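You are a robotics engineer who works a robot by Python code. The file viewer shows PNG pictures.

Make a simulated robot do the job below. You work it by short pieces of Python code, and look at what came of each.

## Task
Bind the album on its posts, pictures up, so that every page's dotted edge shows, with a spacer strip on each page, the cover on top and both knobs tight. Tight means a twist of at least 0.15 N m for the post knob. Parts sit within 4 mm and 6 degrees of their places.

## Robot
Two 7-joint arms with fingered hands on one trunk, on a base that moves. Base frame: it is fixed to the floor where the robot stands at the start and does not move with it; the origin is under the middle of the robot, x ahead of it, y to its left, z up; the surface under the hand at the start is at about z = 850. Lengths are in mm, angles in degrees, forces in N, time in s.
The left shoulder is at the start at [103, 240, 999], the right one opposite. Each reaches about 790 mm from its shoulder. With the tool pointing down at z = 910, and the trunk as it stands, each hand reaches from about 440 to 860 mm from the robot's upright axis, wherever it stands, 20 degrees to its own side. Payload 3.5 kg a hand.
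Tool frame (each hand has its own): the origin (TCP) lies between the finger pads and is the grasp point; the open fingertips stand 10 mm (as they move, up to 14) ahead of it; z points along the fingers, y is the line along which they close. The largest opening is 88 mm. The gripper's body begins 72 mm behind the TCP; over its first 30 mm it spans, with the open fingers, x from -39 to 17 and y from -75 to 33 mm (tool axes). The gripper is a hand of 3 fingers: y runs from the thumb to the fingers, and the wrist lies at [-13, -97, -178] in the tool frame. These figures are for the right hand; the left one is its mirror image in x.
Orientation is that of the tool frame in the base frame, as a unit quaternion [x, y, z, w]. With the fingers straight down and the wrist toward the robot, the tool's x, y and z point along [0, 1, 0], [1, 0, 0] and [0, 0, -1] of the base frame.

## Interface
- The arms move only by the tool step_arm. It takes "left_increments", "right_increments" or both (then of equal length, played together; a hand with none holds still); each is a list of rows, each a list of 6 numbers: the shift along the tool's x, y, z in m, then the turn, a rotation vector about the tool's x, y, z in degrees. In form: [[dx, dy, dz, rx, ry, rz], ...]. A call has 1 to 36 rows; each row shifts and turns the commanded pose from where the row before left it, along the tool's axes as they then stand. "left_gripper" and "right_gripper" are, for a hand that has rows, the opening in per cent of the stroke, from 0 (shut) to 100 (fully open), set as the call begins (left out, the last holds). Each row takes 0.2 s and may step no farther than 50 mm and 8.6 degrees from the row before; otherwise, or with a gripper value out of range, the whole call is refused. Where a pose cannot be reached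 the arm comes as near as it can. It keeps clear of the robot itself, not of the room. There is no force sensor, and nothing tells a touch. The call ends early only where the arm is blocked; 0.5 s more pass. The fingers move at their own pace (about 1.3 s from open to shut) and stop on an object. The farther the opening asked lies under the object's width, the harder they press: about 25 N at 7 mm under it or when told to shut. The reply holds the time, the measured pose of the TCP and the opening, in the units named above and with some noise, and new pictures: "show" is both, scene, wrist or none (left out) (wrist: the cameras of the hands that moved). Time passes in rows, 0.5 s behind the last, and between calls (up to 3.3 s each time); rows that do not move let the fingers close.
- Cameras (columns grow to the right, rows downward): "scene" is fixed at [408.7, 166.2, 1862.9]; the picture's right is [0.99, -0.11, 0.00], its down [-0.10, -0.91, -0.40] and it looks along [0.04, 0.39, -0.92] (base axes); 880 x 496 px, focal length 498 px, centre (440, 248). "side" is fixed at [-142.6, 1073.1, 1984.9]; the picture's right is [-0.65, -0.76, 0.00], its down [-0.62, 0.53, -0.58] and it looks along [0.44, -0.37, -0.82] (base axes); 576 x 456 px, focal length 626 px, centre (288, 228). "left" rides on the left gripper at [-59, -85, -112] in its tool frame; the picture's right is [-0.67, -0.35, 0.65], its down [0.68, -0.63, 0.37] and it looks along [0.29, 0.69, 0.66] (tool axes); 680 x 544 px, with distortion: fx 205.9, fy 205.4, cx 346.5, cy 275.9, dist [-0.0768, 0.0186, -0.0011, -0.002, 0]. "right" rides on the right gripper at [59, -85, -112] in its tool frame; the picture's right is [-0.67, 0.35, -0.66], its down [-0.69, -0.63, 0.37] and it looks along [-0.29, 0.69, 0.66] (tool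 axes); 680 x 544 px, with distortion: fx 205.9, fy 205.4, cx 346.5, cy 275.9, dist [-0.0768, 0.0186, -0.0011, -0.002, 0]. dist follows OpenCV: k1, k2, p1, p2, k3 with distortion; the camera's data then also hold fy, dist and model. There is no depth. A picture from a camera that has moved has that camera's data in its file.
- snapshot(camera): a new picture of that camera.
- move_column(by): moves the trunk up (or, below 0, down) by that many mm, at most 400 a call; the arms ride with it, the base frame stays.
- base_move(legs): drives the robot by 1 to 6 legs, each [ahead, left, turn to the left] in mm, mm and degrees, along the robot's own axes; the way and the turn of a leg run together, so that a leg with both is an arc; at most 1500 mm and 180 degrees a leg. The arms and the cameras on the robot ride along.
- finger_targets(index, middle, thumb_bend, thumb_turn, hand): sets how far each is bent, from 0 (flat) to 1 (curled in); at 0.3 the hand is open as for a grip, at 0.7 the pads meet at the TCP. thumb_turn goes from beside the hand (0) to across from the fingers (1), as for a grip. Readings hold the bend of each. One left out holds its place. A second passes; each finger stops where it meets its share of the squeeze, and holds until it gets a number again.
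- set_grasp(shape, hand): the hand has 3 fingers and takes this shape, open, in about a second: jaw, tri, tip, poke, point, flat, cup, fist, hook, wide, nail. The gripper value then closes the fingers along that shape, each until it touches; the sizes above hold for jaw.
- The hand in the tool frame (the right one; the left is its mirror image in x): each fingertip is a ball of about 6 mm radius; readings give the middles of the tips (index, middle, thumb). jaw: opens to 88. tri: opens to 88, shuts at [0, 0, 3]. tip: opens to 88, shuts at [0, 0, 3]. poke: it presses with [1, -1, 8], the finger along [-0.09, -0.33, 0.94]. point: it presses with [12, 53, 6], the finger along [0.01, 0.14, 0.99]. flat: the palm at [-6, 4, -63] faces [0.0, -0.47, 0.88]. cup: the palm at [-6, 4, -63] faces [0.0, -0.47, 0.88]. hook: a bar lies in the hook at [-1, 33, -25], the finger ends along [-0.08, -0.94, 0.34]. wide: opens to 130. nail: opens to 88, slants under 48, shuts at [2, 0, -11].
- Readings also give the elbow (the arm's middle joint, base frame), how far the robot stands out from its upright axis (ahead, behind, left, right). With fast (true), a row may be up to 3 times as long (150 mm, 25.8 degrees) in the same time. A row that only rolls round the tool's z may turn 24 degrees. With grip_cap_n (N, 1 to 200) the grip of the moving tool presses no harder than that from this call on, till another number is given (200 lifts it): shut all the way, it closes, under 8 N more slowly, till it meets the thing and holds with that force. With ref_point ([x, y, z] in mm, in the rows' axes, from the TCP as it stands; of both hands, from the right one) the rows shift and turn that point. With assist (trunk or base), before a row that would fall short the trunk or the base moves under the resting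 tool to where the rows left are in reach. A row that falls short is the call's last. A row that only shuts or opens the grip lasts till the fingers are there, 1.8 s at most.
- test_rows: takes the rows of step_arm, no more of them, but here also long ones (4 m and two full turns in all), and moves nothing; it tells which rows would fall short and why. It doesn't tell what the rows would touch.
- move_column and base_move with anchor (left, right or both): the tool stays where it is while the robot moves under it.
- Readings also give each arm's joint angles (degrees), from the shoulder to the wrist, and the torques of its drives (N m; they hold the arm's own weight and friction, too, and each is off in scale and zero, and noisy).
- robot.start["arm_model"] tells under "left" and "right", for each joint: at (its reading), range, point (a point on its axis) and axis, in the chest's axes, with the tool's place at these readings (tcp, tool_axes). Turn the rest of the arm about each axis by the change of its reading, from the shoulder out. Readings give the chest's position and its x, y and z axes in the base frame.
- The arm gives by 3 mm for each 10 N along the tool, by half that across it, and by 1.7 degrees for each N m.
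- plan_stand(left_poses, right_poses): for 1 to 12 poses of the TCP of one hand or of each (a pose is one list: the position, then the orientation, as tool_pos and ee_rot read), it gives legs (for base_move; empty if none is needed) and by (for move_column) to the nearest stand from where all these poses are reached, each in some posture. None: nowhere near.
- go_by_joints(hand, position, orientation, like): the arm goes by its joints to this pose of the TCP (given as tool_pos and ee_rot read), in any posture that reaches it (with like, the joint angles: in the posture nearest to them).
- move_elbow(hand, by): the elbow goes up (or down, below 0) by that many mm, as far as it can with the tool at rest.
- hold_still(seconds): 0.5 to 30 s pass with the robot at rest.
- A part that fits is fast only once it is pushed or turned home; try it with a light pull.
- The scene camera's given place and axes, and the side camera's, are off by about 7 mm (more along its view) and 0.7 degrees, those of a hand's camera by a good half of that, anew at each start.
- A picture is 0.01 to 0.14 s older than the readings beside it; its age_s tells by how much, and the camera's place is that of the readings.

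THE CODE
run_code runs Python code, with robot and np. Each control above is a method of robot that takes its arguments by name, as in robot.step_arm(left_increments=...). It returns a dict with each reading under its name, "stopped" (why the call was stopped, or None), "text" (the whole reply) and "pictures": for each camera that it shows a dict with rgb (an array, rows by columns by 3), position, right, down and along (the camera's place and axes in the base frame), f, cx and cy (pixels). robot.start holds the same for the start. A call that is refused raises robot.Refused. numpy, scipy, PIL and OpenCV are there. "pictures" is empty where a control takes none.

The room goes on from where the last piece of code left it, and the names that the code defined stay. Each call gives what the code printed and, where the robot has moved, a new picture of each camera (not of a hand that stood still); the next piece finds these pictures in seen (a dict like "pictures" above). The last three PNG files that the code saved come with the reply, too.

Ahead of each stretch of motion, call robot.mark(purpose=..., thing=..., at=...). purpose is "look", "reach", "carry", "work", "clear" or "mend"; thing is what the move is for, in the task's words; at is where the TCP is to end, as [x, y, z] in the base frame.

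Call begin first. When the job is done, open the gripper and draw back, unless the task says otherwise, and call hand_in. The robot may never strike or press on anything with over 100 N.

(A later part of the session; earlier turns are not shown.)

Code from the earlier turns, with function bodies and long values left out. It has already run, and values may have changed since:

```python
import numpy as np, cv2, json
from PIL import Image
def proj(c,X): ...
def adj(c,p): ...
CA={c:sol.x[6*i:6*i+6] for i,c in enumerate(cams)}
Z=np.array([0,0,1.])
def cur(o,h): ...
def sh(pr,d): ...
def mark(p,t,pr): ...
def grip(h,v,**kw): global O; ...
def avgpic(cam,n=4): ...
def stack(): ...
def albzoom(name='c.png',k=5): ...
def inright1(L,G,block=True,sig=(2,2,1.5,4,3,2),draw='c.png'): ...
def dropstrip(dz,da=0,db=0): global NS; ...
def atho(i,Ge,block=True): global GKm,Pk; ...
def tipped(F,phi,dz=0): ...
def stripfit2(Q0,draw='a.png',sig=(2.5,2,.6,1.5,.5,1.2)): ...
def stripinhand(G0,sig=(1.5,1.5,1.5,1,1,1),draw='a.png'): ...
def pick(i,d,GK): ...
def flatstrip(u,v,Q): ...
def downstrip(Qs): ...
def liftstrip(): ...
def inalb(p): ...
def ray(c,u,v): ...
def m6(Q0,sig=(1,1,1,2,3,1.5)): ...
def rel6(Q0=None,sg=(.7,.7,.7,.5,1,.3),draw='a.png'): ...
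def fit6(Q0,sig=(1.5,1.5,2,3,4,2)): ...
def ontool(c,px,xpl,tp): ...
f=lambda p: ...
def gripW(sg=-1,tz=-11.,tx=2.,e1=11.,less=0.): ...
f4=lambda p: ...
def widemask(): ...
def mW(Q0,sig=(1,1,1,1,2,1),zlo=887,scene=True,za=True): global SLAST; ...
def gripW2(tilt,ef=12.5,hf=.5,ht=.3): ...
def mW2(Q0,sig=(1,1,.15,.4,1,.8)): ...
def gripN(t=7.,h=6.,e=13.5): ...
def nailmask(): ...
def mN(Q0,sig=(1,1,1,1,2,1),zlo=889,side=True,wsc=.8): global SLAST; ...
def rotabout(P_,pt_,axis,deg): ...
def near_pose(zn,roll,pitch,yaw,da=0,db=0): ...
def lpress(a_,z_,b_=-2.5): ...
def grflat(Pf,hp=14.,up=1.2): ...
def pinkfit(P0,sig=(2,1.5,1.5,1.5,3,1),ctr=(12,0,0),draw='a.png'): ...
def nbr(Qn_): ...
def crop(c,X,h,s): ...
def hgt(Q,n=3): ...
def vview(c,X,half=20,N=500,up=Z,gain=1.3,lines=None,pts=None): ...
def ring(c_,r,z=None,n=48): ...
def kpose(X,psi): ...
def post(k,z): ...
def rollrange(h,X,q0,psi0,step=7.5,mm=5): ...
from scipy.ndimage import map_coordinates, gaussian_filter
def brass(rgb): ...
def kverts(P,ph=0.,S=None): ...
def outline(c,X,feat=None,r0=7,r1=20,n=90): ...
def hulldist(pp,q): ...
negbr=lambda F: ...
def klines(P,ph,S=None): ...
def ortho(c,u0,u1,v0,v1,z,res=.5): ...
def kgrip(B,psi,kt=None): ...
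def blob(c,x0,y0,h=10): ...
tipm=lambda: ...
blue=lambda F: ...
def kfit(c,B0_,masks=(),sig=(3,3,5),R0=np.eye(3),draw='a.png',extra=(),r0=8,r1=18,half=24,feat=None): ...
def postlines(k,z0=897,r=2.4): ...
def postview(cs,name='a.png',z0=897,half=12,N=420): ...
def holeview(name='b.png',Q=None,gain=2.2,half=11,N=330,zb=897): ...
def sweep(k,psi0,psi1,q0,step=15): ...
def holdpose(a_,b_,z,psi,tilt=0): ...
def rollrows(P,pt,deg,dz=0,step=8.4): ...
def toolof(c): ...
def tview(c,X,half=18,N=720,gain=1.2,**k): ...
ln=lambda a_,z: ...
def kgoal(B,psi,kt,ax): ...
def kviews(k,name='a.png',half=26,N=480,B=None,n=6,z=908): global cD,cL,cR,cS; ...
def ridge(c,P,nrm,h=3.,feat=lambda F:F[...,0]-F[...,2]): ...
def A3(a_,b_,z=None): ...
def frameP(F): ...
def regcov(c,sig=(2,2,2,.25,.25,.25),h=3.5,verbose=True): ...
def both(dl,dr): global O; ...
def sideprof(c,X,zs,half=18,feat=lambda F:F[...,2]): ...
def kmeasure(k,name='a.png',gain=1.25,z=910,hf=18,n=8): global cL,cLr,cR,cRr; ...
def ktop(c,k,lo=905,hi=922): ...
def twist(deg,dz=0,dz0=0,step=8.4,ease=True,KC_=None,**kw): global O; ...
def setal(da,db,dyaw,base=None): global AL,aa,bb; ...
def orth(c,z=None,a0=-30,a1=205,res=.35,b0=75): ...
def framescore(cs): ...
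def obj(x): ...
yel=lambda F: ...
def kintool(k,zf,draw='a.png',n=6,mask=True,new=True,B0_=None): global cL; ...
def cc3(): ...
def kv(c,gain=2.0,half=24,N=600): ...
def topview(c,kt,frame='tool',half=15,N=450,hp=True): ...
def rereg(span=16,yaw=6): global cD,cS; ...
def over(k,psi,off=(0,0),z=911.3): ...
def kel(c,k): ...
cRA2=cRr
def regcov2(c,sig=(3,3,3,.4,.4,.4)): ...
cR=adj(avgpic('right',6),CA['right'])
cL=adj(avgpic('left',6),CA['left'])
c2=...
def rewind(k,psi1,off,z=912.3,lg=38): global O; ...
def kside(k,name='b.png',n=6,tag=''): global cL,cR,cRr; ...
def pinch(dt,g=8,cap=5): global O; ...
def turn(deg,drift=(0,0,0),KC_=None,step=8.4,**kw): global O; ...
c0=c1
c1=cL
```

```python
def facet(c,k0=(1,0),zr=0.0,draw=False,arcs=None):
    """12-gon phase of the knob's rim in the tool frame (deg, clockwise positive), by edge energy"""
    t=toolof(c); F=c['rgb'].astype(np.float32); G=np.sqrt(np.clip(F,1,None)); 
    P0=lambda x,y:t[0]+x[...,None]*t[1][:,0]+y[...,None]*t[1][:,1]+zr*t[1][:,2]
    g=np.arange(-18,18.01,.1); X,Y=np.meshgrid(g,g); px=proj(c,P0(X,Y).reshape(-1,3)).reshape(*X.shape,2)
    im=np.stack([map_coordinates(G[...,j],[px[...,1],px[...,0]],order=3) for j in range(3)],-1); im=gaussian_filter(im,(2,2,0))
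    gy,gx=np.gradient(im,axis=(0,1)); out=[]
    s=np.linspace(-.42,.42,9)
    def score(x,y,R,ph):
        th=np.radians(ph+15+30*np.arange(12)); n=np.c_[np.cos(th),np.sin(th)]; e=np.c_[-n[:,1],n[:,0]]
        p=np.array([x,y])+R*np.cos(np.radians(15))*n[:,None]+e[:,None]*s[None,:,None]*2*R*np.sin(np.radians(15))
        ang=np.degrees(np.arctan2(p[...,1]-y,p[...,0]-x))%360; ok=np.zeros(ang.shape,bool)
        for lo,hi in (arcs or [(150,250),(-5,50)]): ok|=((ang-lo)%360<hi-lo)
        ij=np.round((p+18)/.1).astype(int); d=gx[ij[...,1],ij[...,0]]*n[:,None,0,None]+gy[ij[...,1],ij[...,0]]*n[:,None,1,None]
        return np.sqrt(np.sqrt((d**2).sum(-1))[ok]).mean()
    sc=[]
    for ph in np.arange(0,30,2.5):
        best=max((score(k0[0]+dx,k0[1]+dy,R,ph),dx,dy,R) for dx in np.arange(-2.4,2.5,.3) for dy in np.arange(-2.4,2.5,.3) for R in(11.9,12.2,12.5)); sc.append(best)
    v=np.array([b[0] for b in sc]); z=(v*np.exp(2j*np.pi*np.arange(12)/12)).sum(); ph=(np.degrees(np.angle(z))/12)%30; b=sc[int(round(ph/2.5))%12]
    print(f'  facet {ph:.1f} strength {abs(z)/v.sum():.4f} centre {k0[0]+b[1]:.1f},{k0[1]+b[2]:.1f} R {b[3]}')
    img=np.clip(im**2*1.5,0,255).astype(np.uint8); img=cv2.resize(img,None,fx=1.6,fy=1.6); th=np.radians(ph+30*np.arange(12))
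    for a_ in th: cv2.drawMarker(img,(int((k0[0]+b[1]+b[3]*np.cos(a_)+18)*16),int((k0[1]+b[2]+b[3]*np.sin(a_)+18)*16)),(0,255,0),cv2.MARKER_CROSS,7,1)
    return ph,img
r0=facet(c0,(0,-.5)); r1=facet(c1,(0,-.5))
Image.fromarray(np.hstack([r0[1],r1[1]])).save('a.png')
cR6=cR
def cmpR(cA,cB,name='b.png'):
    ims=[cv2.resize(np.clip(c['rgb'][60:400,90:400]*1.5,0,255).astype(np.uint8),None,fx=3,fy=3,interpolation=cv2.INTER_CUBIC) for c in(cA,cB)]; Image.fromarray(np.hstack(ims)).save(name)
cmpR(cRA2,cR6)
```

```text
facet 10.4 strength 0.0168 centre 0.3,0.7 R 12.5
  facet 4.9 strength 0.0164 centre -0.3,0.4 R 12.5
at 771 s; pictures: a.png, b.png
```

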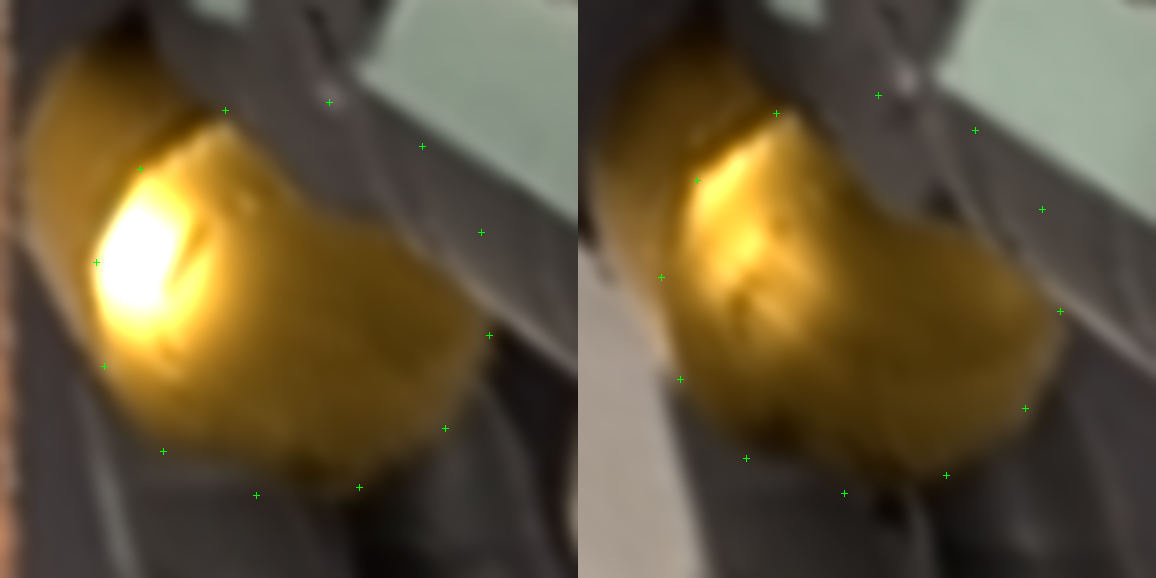

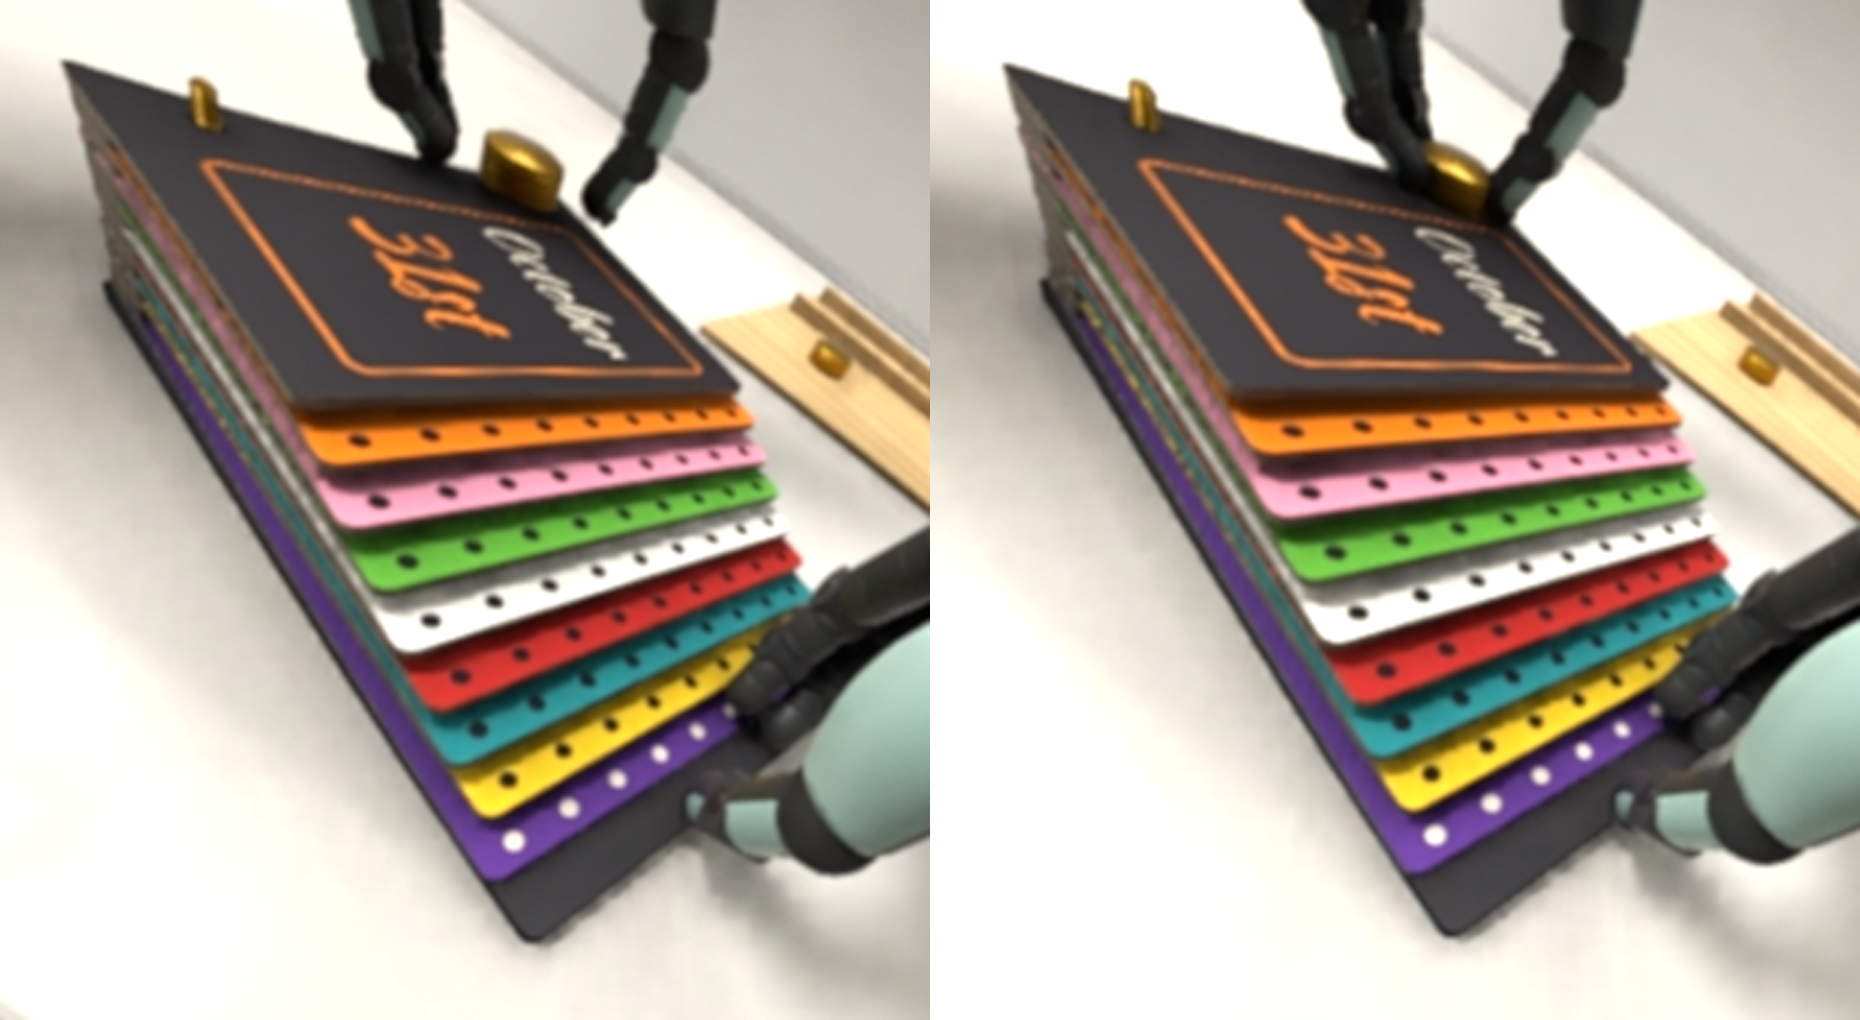

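```python
c0=c1; r0=r1
turn(15,(0,0,0),KC_=(0.0,-0.3,10),step=5); c1=adj(avgpic('left',6),CA['left']); r1=facet(c1,(0,-.5))
Image.fromarray(np.hstack([r0[1],r1[1]])).save('a.png')
```

```text
t=772.6 None psi 146.5 tcp [-2.1, 38.3, 910.4] tips [[-5.6, 14.7, 5.1], [8.4, 11.0, 3.7], [0.2, -18.9, 3.4]] open 11.8 (array([-2.5, -2.1]), np.float64(17.0)) tq [-0.25, -0.15, 0.04]
  facet 1.0 strength 0.0153 centre -2.1,-0.2 R 12.5
at 773 s; pictures: scene, right, left, side, a.png
```

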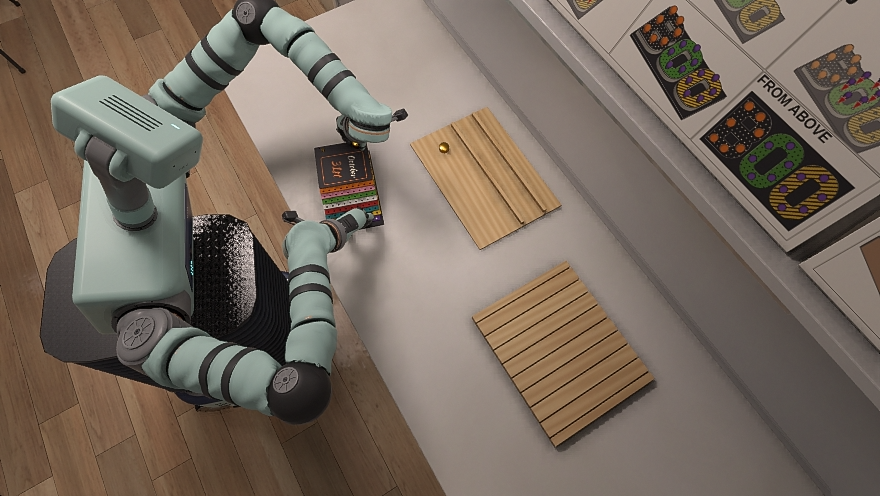

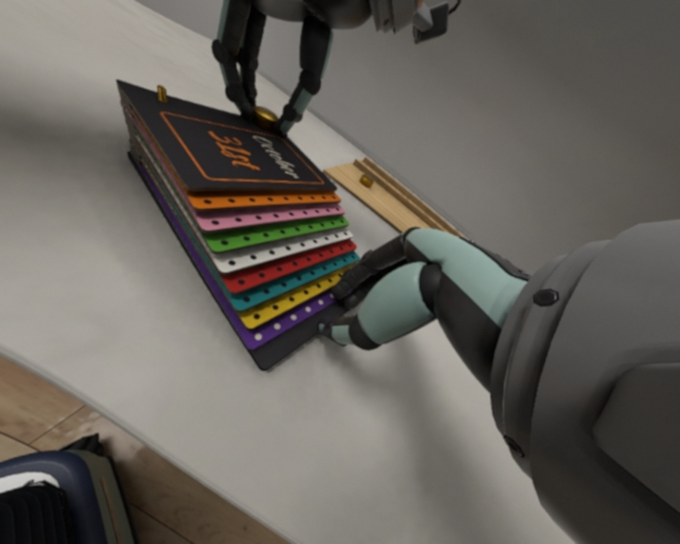

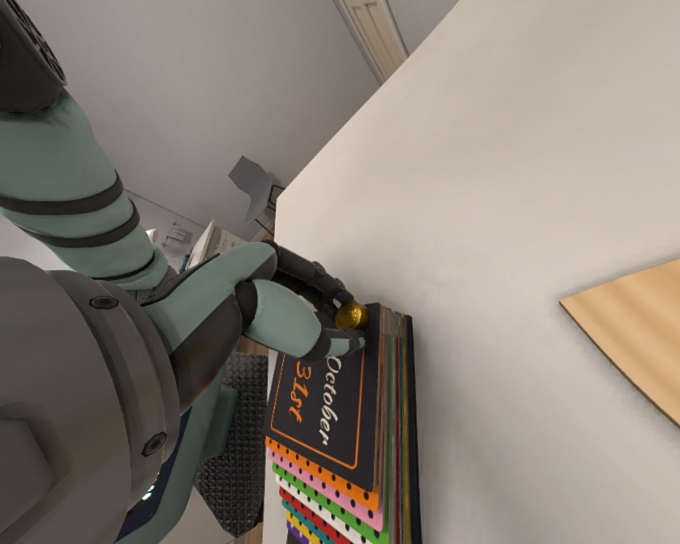

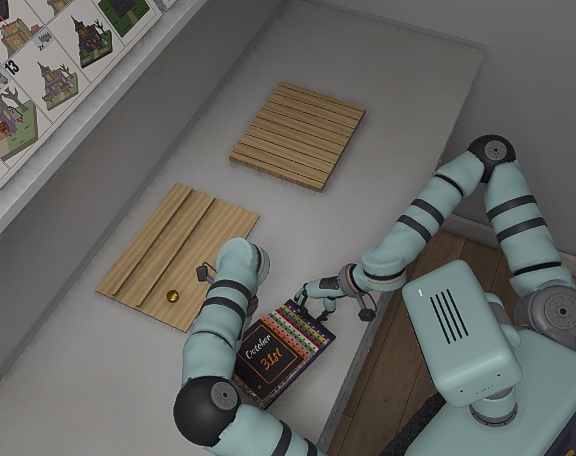

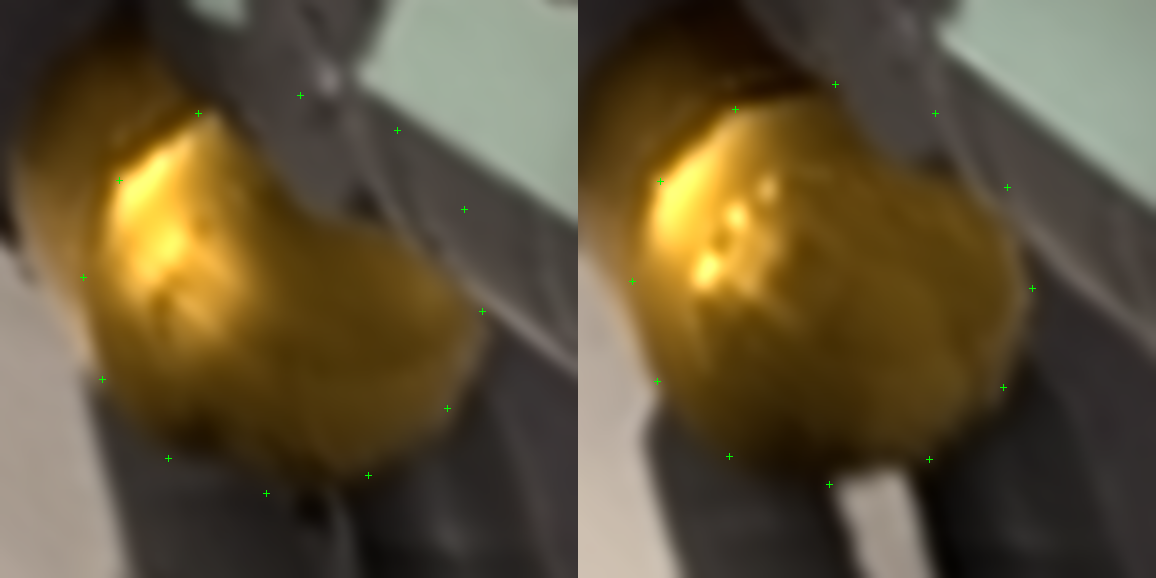

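```python
O=robot.hold_still(seconds=0.5); print(O['t'],O['left_fingertips'],O['left_opening'],O['left_bend'],O['left_joint torques'],'| right',O['right_fingertips'],inalb(cur(O,'right')[0]))
rereg(span=8,yaw=3)
kside(1,'a.png',tag='A 6th stroke 147')
cmpR(cR6,cR)
```

```text
773.2 [[-5.6, 14.7, 5.1], [8.4, 11.0, 3.7], [0.1, -18.1, 3.1]] 11.1 [0.6, 0.66, 0.63, 1.0] [12.36, 2.65, 4.93, -2.26, -0.46, -0.31, 0.15] | right [[4.7, 14.4, 3.6], [-9.8, 15.9, 3.8], [-0.5, -16.8, 2.0]] [182.1, 1.4, 864.9]
album moved [-3.15  3.19 -1.26] score 1908 posts mid [586.5 656.2   0. ] from start 11.8 yaw -1.8
  coarse [-0.2 -2.  -0. ]
  cam shift [ 1.07  0.86 -1.39] rot [0.53 0.13 0.03] n [10, 17, 13, 7] rms px 0.06
[('A 4th stroke 120', np.float64(914.69), np.float64(15.5)), ('A 5th stroke 120', np.float64(913.99), np.float64(15.6)), ('A 6th stroke 132', np.float64(913.87), np.float64(15.1)), ('A 6th stroke 147', np.float64(914.02), np.float64(15.1))]
at 773 s; pictures: scene, side, a.png, b.png
```

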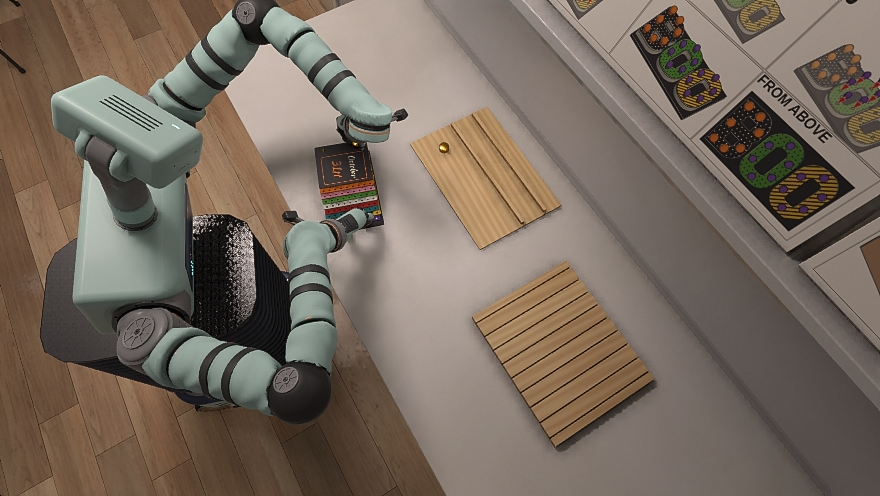

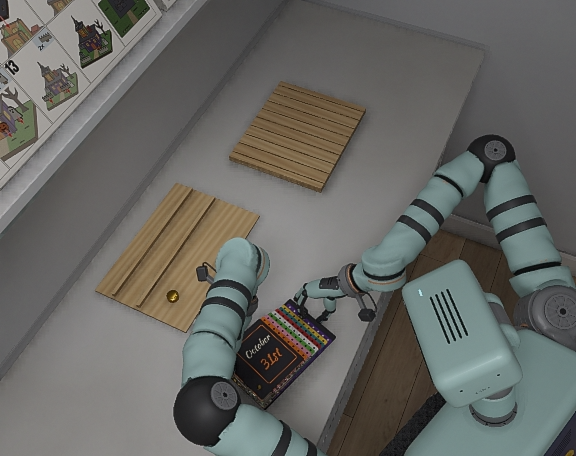

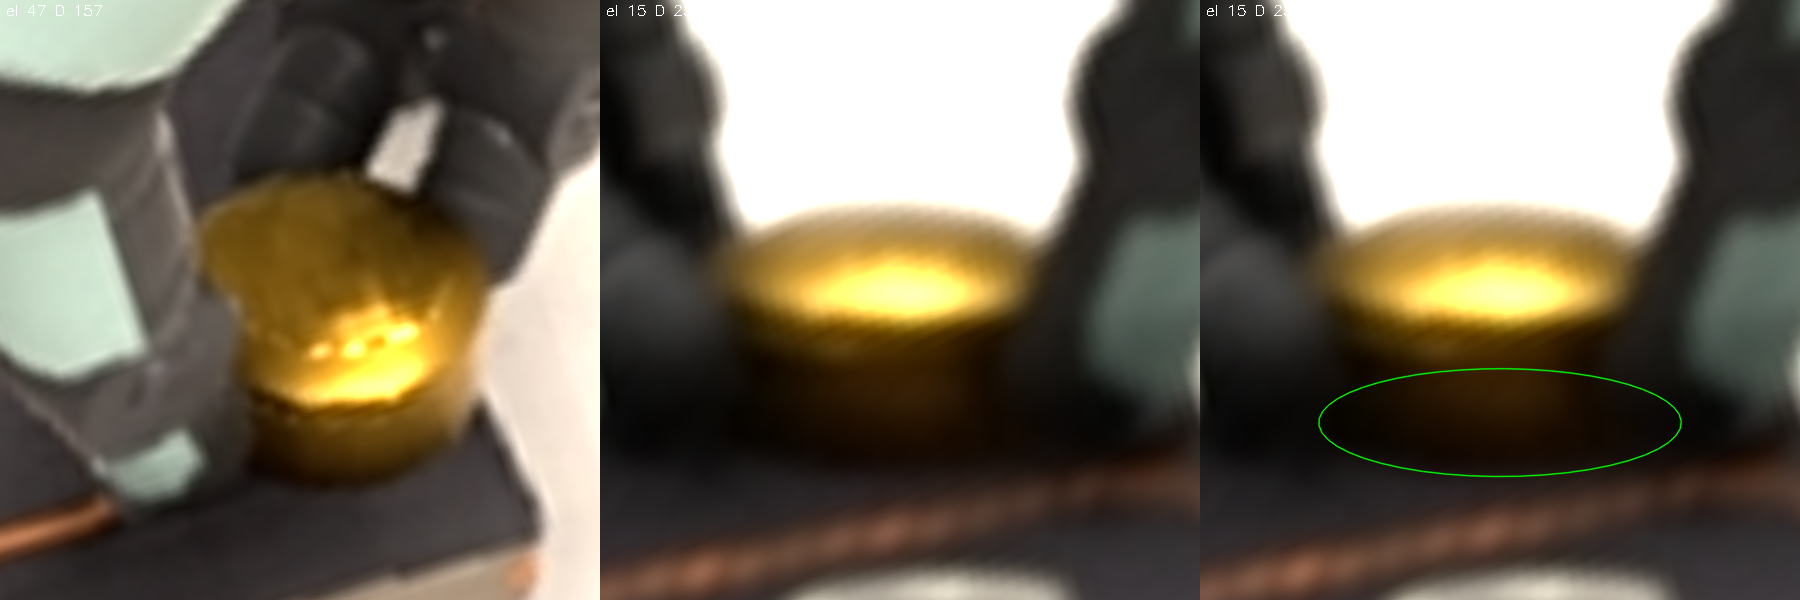

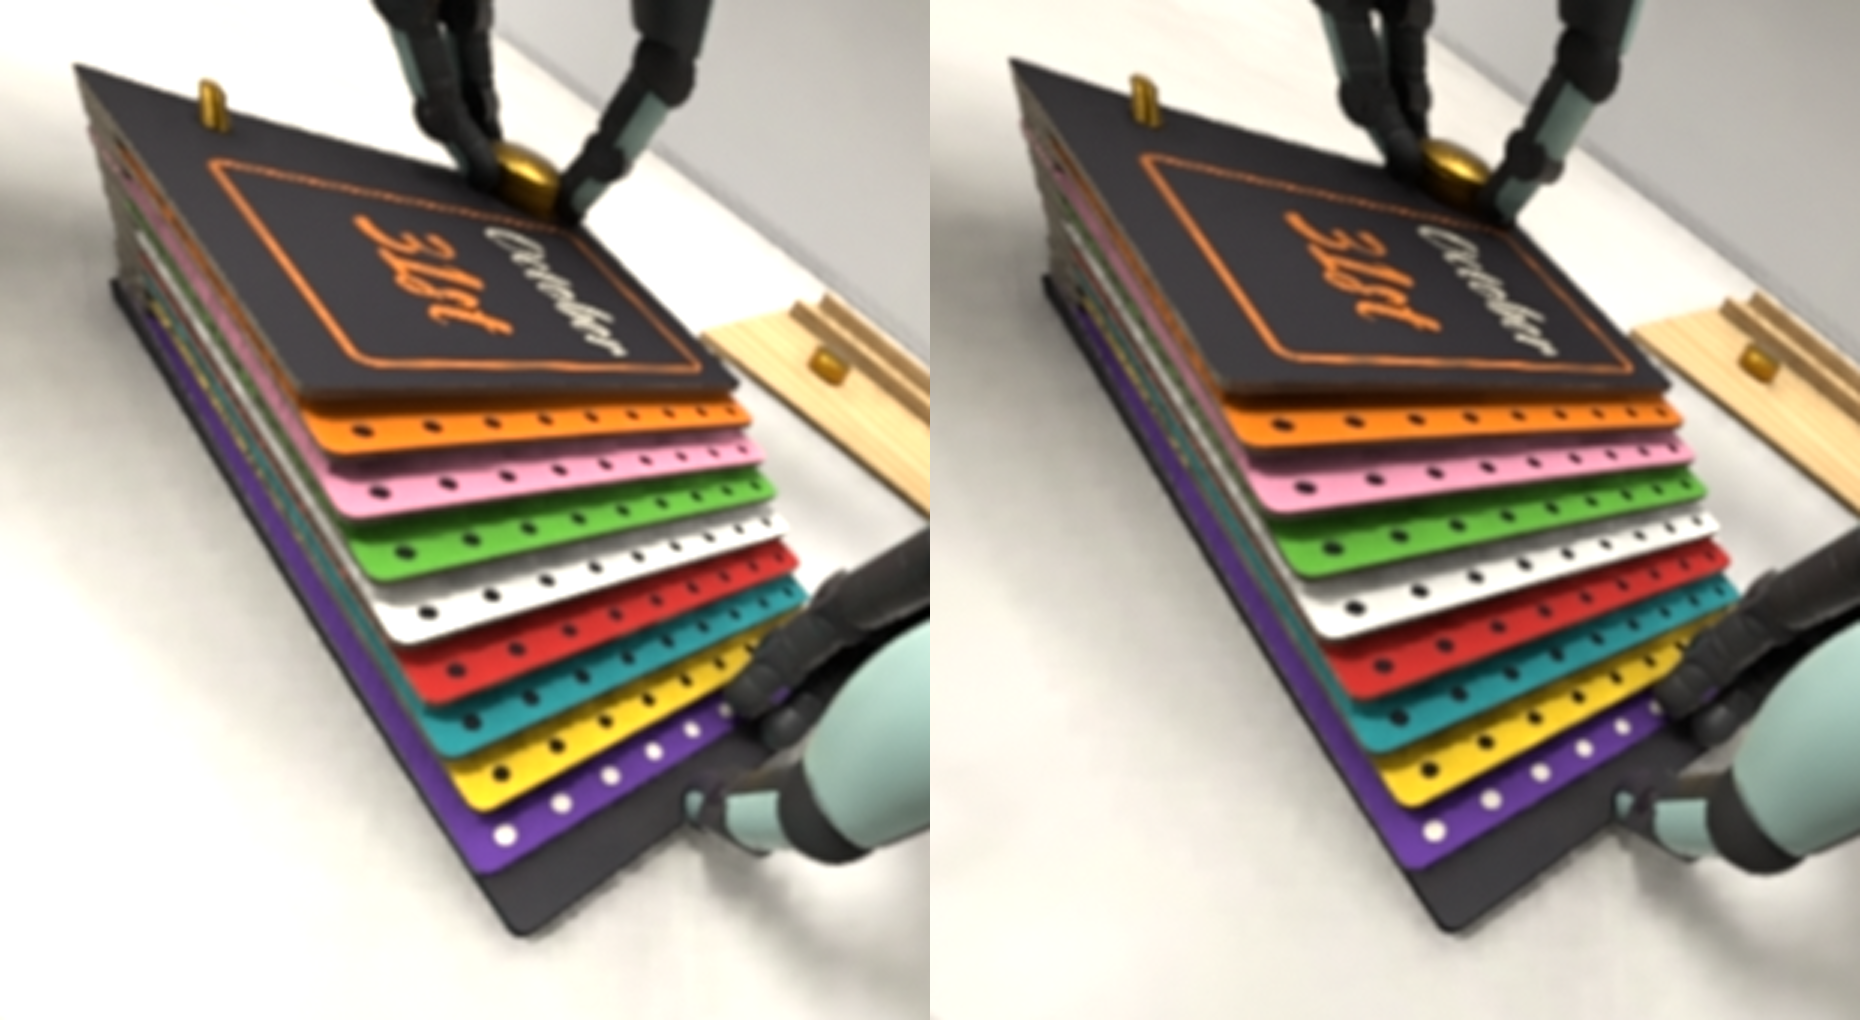

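```python
rewind(1,55,(0.6,-0.5),z=911.2,lg=36)
t,B,B2=kintool(1,899.6,draw='b.png')
r0=facet(cL,(B2-t[0])@t[1][:,:2],arcs=[(110,250),(-30,60)]); Image.fromarray(r0[1]).save('a.png')
```

```text
t 776.9 tcp [-0.7, 40.3, 911.4] open 31.0 q [110, 65, -76, 84, -86, 125, 39]
  knob [620.49 639.49 897.57] facet 6.9 n 64 inliers 43
  free depth: tool [ 1.23  3.95 14.66] alb [4.2, 37.6, 897.6] | at foot z 899.6 : tool [ 0.18  2.52 12.64] alb [2.5, 38.2, 899.6] | tcp [1.0, 40.2, 912.2]
  facet 1.6 strength 0.0111 centre -1.0,1.3 R 12.5
at 777 s; pictures: scene, left, side, b.png, a.png
```

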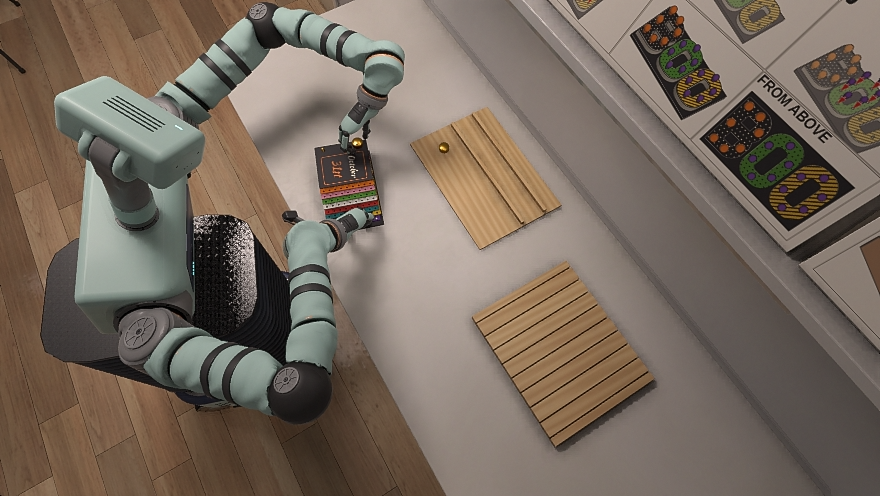

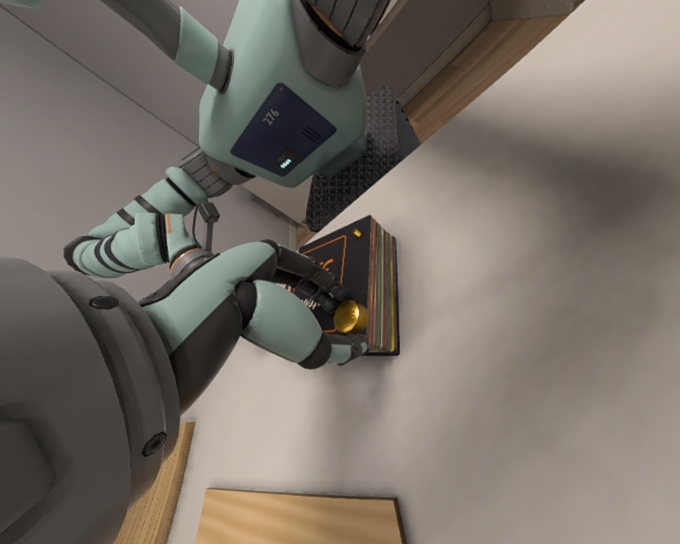

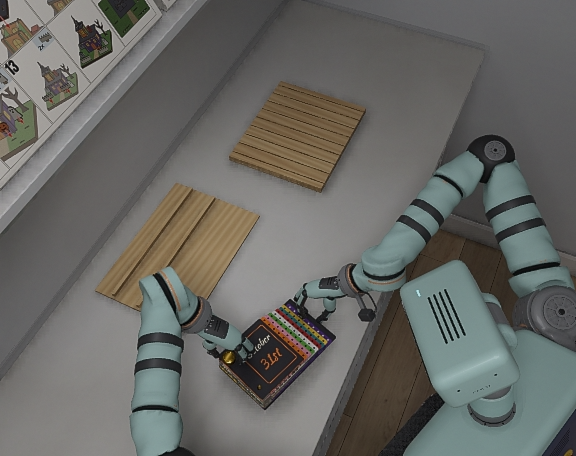

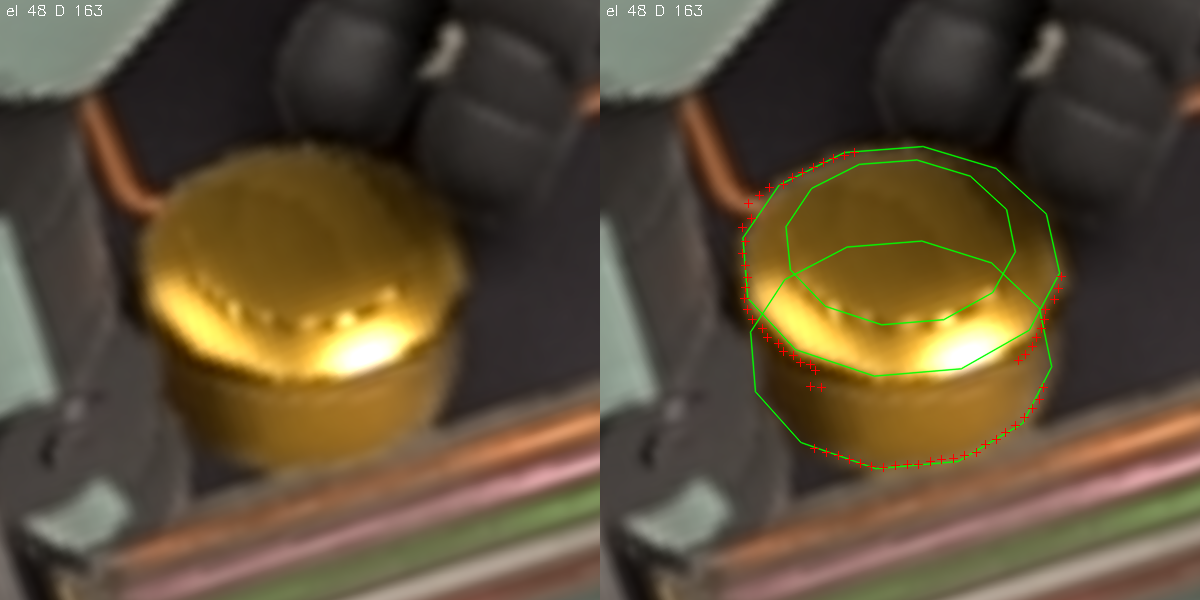

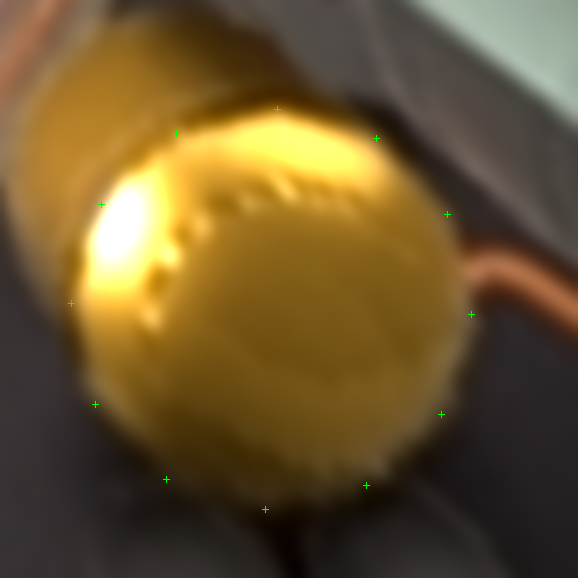

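```python
mark('work','album',sh(cur(O,'right'),-1.5*Z))
a=cur(O,'left'); dt=np.array([-1.2,2.3,0.6]); d=[float(x)/2000 for x in dt]+[0.,0.,0.]; dr_=[float(x) for x in cur(O,'right')[1].T@(-0.8*Z)/1000]+[0.,0.,0.]
mark('reach','knob',sh(a,a[1]@dt))
O=robot.step_arm(left_increments=[d,d],right_increments=[dr_,dr_])
grip('left',8,grip_cap_n=15); print(cc3(),O['left_joint torques'][4:],O['right_fingertips'])
c0=adj(avgpic('left',4),CA['left']); r0=facet(c0,(0.3,0),zr=0.5)
turn(20,(0,0,0),KC_=(1.0,0,10),step=4); c1=adj(avgpic('left',4),CA['left']); r1=facet(c1,(0.3,0),zr=0.5)
Image.fromarray(np.hstack([r0[1],r1[1]])).save('a.png')
```

```text
t=779.1 None [621.13 642.27 909.8 ] open 14.5 [[-5.9, 11.7, 3.1], [10.2, 10.9, 2.1], [1.9, -11.6, 2.4]] [0.65, 0.67, 0.64, 1.0]
(array([1.7, 1.3]), np.float64(12.9)) [0.5, 0.71, 0.17] [[4.7, 14.4, 3.6], [-8.9, 15.7, 2.5], [-0.3, -16.1, 2.1]]
  facet 9.8 strength 0.0064 centre -2.1,2.4 R 11.9
t=780.6 None psi 75.1 tcp [1.8, 36.7, 910.1] tips [[-5.2, 13.8, 3.7], [9.3, 11.8, 2.6], [1.9, -11.6, 2.4]] open 12.6 (array([0.5, 1.7]), np.float64(13.4)) tq [-0.05, 0.59, 0.23]
  facet 11.4 strength 0.0060 centre -2.1,2.4 R 11.9
at 781 s; pictures: scene, left, side, a.png
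```

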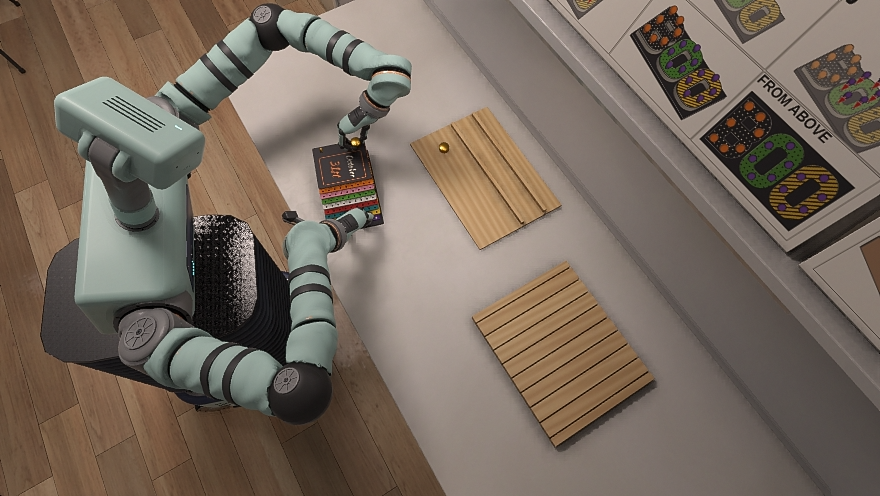

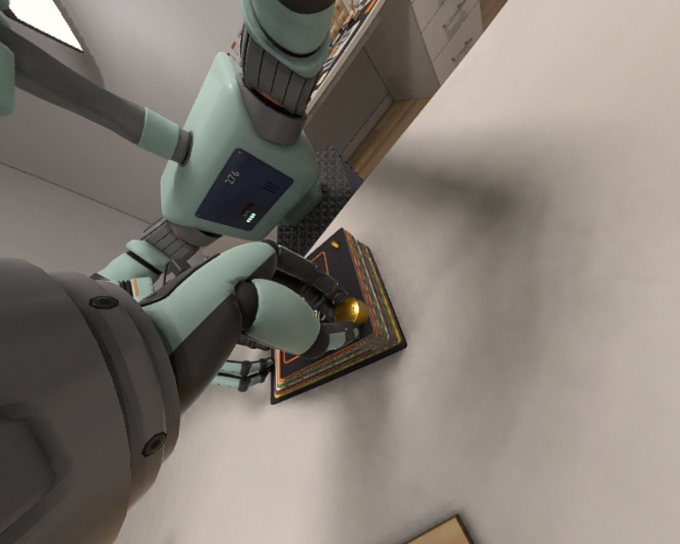

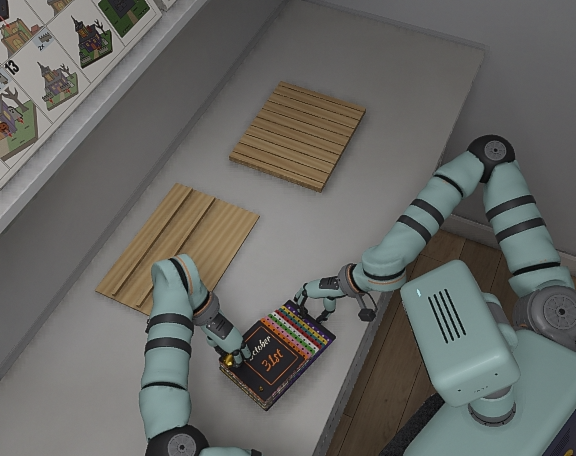

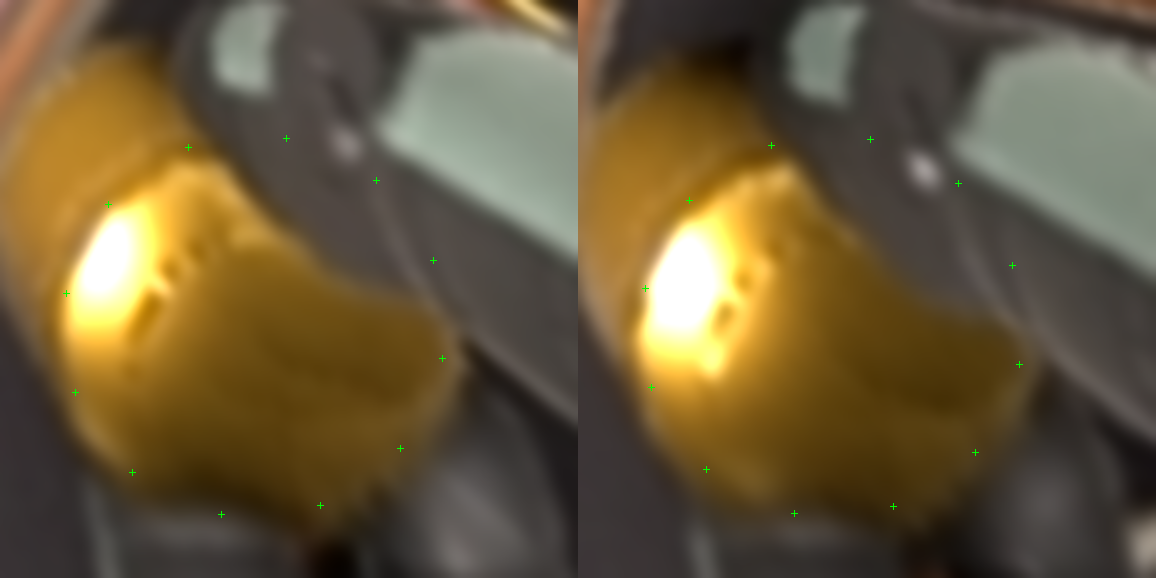

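```python
r0=facet(c1,(-1.5,3.5),zr=0.5); c0=c1
turn(20,(0,0,0.5),KC_=(0.3,2,10),step=4); c1=adj(avgpic('left',4),CA['left']); r1=facet(c1,(-1.5,3.5),zr=0.5)
turn(20,(0,0,0.3),KC_=(0.3,2,10),step=4); c2=adj(avgpic('left',4),CA['left']); r2=facet(c2,(-1.5,3.5),zr=0.5)
Image.fromarray(np.hstack([r0[1],r1[1],r2[1]])).save('a.png')
```

```text
Traceback (most recent call last):
  File "code448", line 1, in <module>
    r0=facet(c1,(-1.5,3.5),zr=0.5); c0=c1
  File "code443", line 18, in facet
    best=max((score(k0[0]+dx,k0[1]+dy,R,ph),dx,dy,R) for dx in np.arange(-2.4,2.5,.3) for dy in np.arange(-2.4,2.5,.3) for R in(11.9,12.2,12.5)); sc.append(best)
  File "code443", line 18, in <genexpr>
    best=max((score(k0[0]+dx,k0[1]+dy,R,ph),dx,dy,R) for dx in np.arange(-2.4,2.5,.3) for dy in np.arange(-2.4,2.5,.3) for R in(11.9,12.2,12.5)); sc.append(best)
              ~~~~~^^^^^^^^^^^^^^^^^^^^^^^^
  File "code443", line 14, in score
    ij=np.round((p+18)/.1).astype(int); d=gx[ij[...,1],ij[...,0]]*n[:,None,0,None]+gy[ij[...,1],ij[...,0]]*n[:,None,1,None]
                                          ~~^^^^^^^^^^^^^^^^^^^^^
IndexError: index 361 is out of bounds for axis 0 with size 361
at 781 s; pictures: none, as the robot has not moved
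```

```python
def facet(c,k0=(1,0),zr=0.0,arcs=None,span=3.0):
    """12-gon phase of the knob's rim in the tool frame (deg, clockwise positive), by edge energy"""
    t=toolof(c); F=c['rgb'].astype(np.float32); G=np.sqrt(np.clip(F,1,None)); H=21
    g=np.arange(-H,H+.01,.1); X,Y=np.meshgrid(g,g); px=proj(c,(t[0]+X[...,None]*t[1][:,0]+Y[...,None]*t[1][:,1]+zr*t[1][:,2]).reshape(-1,3)).reshape(*X.shape,2)
    im=np.stack([map_coordinates(G[...,j],[px[...,1],px[...,0]],order=3) for j in range(3)],-1); im=gaussian_filter(im,(2,2,0))
    gy,gx=np.gradient(im,axis=(0,1)); s=np.linspace(-.42,.42,9); sc=[]; dd=np.arange(-span,span+.01,.2); C=np.stack(np.meshgrid(k0[0]+dd,k0[1]+dd),-1).reshape(-1,2)
    for ph in np.arange(0,30,2.5):
        best=(-1,)
        for R in(12.3,12.6):
            th=np.radians(ph+15+30*np.arange(12)); n=np.c_[np.cos(th),np.sin(th)]; e=np.c_[-n[:,1],n[:,0]]
            p=(R*np.cos(np.radians(15))*n[:,None]+e[:,None]*s[None,:,None]*2*R*np.sin(np.radians(15))).reshape(-1,2); nn=np.repeat(n,len(s),0)
            ang=np.degrees(np.arctan2(p[:,1],p[:,0]))%360; ok=np.zeros(len(p),bool)
            for lo,hi in (arcs or [(130,240),(5,55)]): ok|=((ang-lo)%360<hi-lo)
            p=p[ok]; nn=nn[ok]; ij=np.clip(np.round((C[:,None]+p+H)/.1).astype(int),0,len(g)-1)
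            d=gx[ij[...,1],ij[...,0]]*nn[:,0,None]+gy[ij[...,1],ij[...,0]]*nn[:,1,None]; v=np.sqrt(np.sqrt((d**2).sum(-1))).mean(1); j=v.argmax(); best=max(best,(v[j],C[j,0],C[j,1],R))
        sc.append(best)
    v=np.array([b[0] for b in sc]); z=(v*np.exp(2j*np.pi*np.arange(12)/12)).sum(); ph=(np.degrees(np.angle(z))/12)%30; b=sc[int(round(ph/2.5))%12]
    print(f'  facet {ph:.1f} strength {abs(z)/v.sum():.4f} centre {b[1]:.1f},{b[2]:.1f} R {b[3]}')
    img=np.clip(im**2*1.5,0,255).astype(np.uint8); img=cv2.resize(img,None,fx=1.5,fy=1.5)
    for a_ in np.radians(ph+30*np.arange(12)): cv2.drawMarker(img,(int((b[1]+(b[3]+.8)*np.cos(a_)+H)*15),int((b[2]+(b[3]+.8)*np.sin(a_)+H)*15)),(0,255,0),cv2.MARKER_CROSS,7,1)
    return ph,img,np.array(b[1:3])
facet(c0,(-1,3),zr=.5)
r0=facet(c1,(-1,3),zr=0.5); c0=c1
turn(20,(0,0,0.5),KC_=(0.3,2,10),step=4); c1=adj(avgpic('left',4),CA['left']); r1=facet(c1,r0[2],zr=0.5)
turn(20,(0,0,0.3),KC_=(0.3,2,10),step=4); c2=adj(avgpic('left',4),CA['left']); r2=facet(c2,r1[2],zr=0.5)
Image.fromarray(np.hstack([r0[1],r1[1],r2[1]])).save('a.png')
```

```text
facet 10.1 strength 0.0117 centre -1.8,3.6 R 12.6
  facet 7.0 strength 0.0046 centre -2.0,4.0 R 12.6
t=782.3 None psi 95.5 tcp [2.0, 37.6, 909.5] tips [[-5.2, 13.8, 3.7], [10.6, 11.1, 1.8], [2.1, -9.8, 1.0]] open 13.6 (array([1.1, 2.8]), np.float64(12.6)) tq [-0.44, 0.26, 0.15]
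  facet 8.9 strength 0.0024 centre -1.4,4.0 R 12.6
t=783.9 None psi 115.3 tcp [1.7, 36.9, 910.4] tips [[-5.2, 13.8, 3.7], [9.8, 9.4, 1.6], [1.7, -10.4, 2.0]] open 11.9 (array([-0.5,  2.1]), np.float64(12.6)) tq [-0.36, 0.25, 0.19]
  facet 25.0 strength 0.0112 centre -1.8,3.0 R 12.6
at 784 s; pictures: scene, left, side, a.png
```

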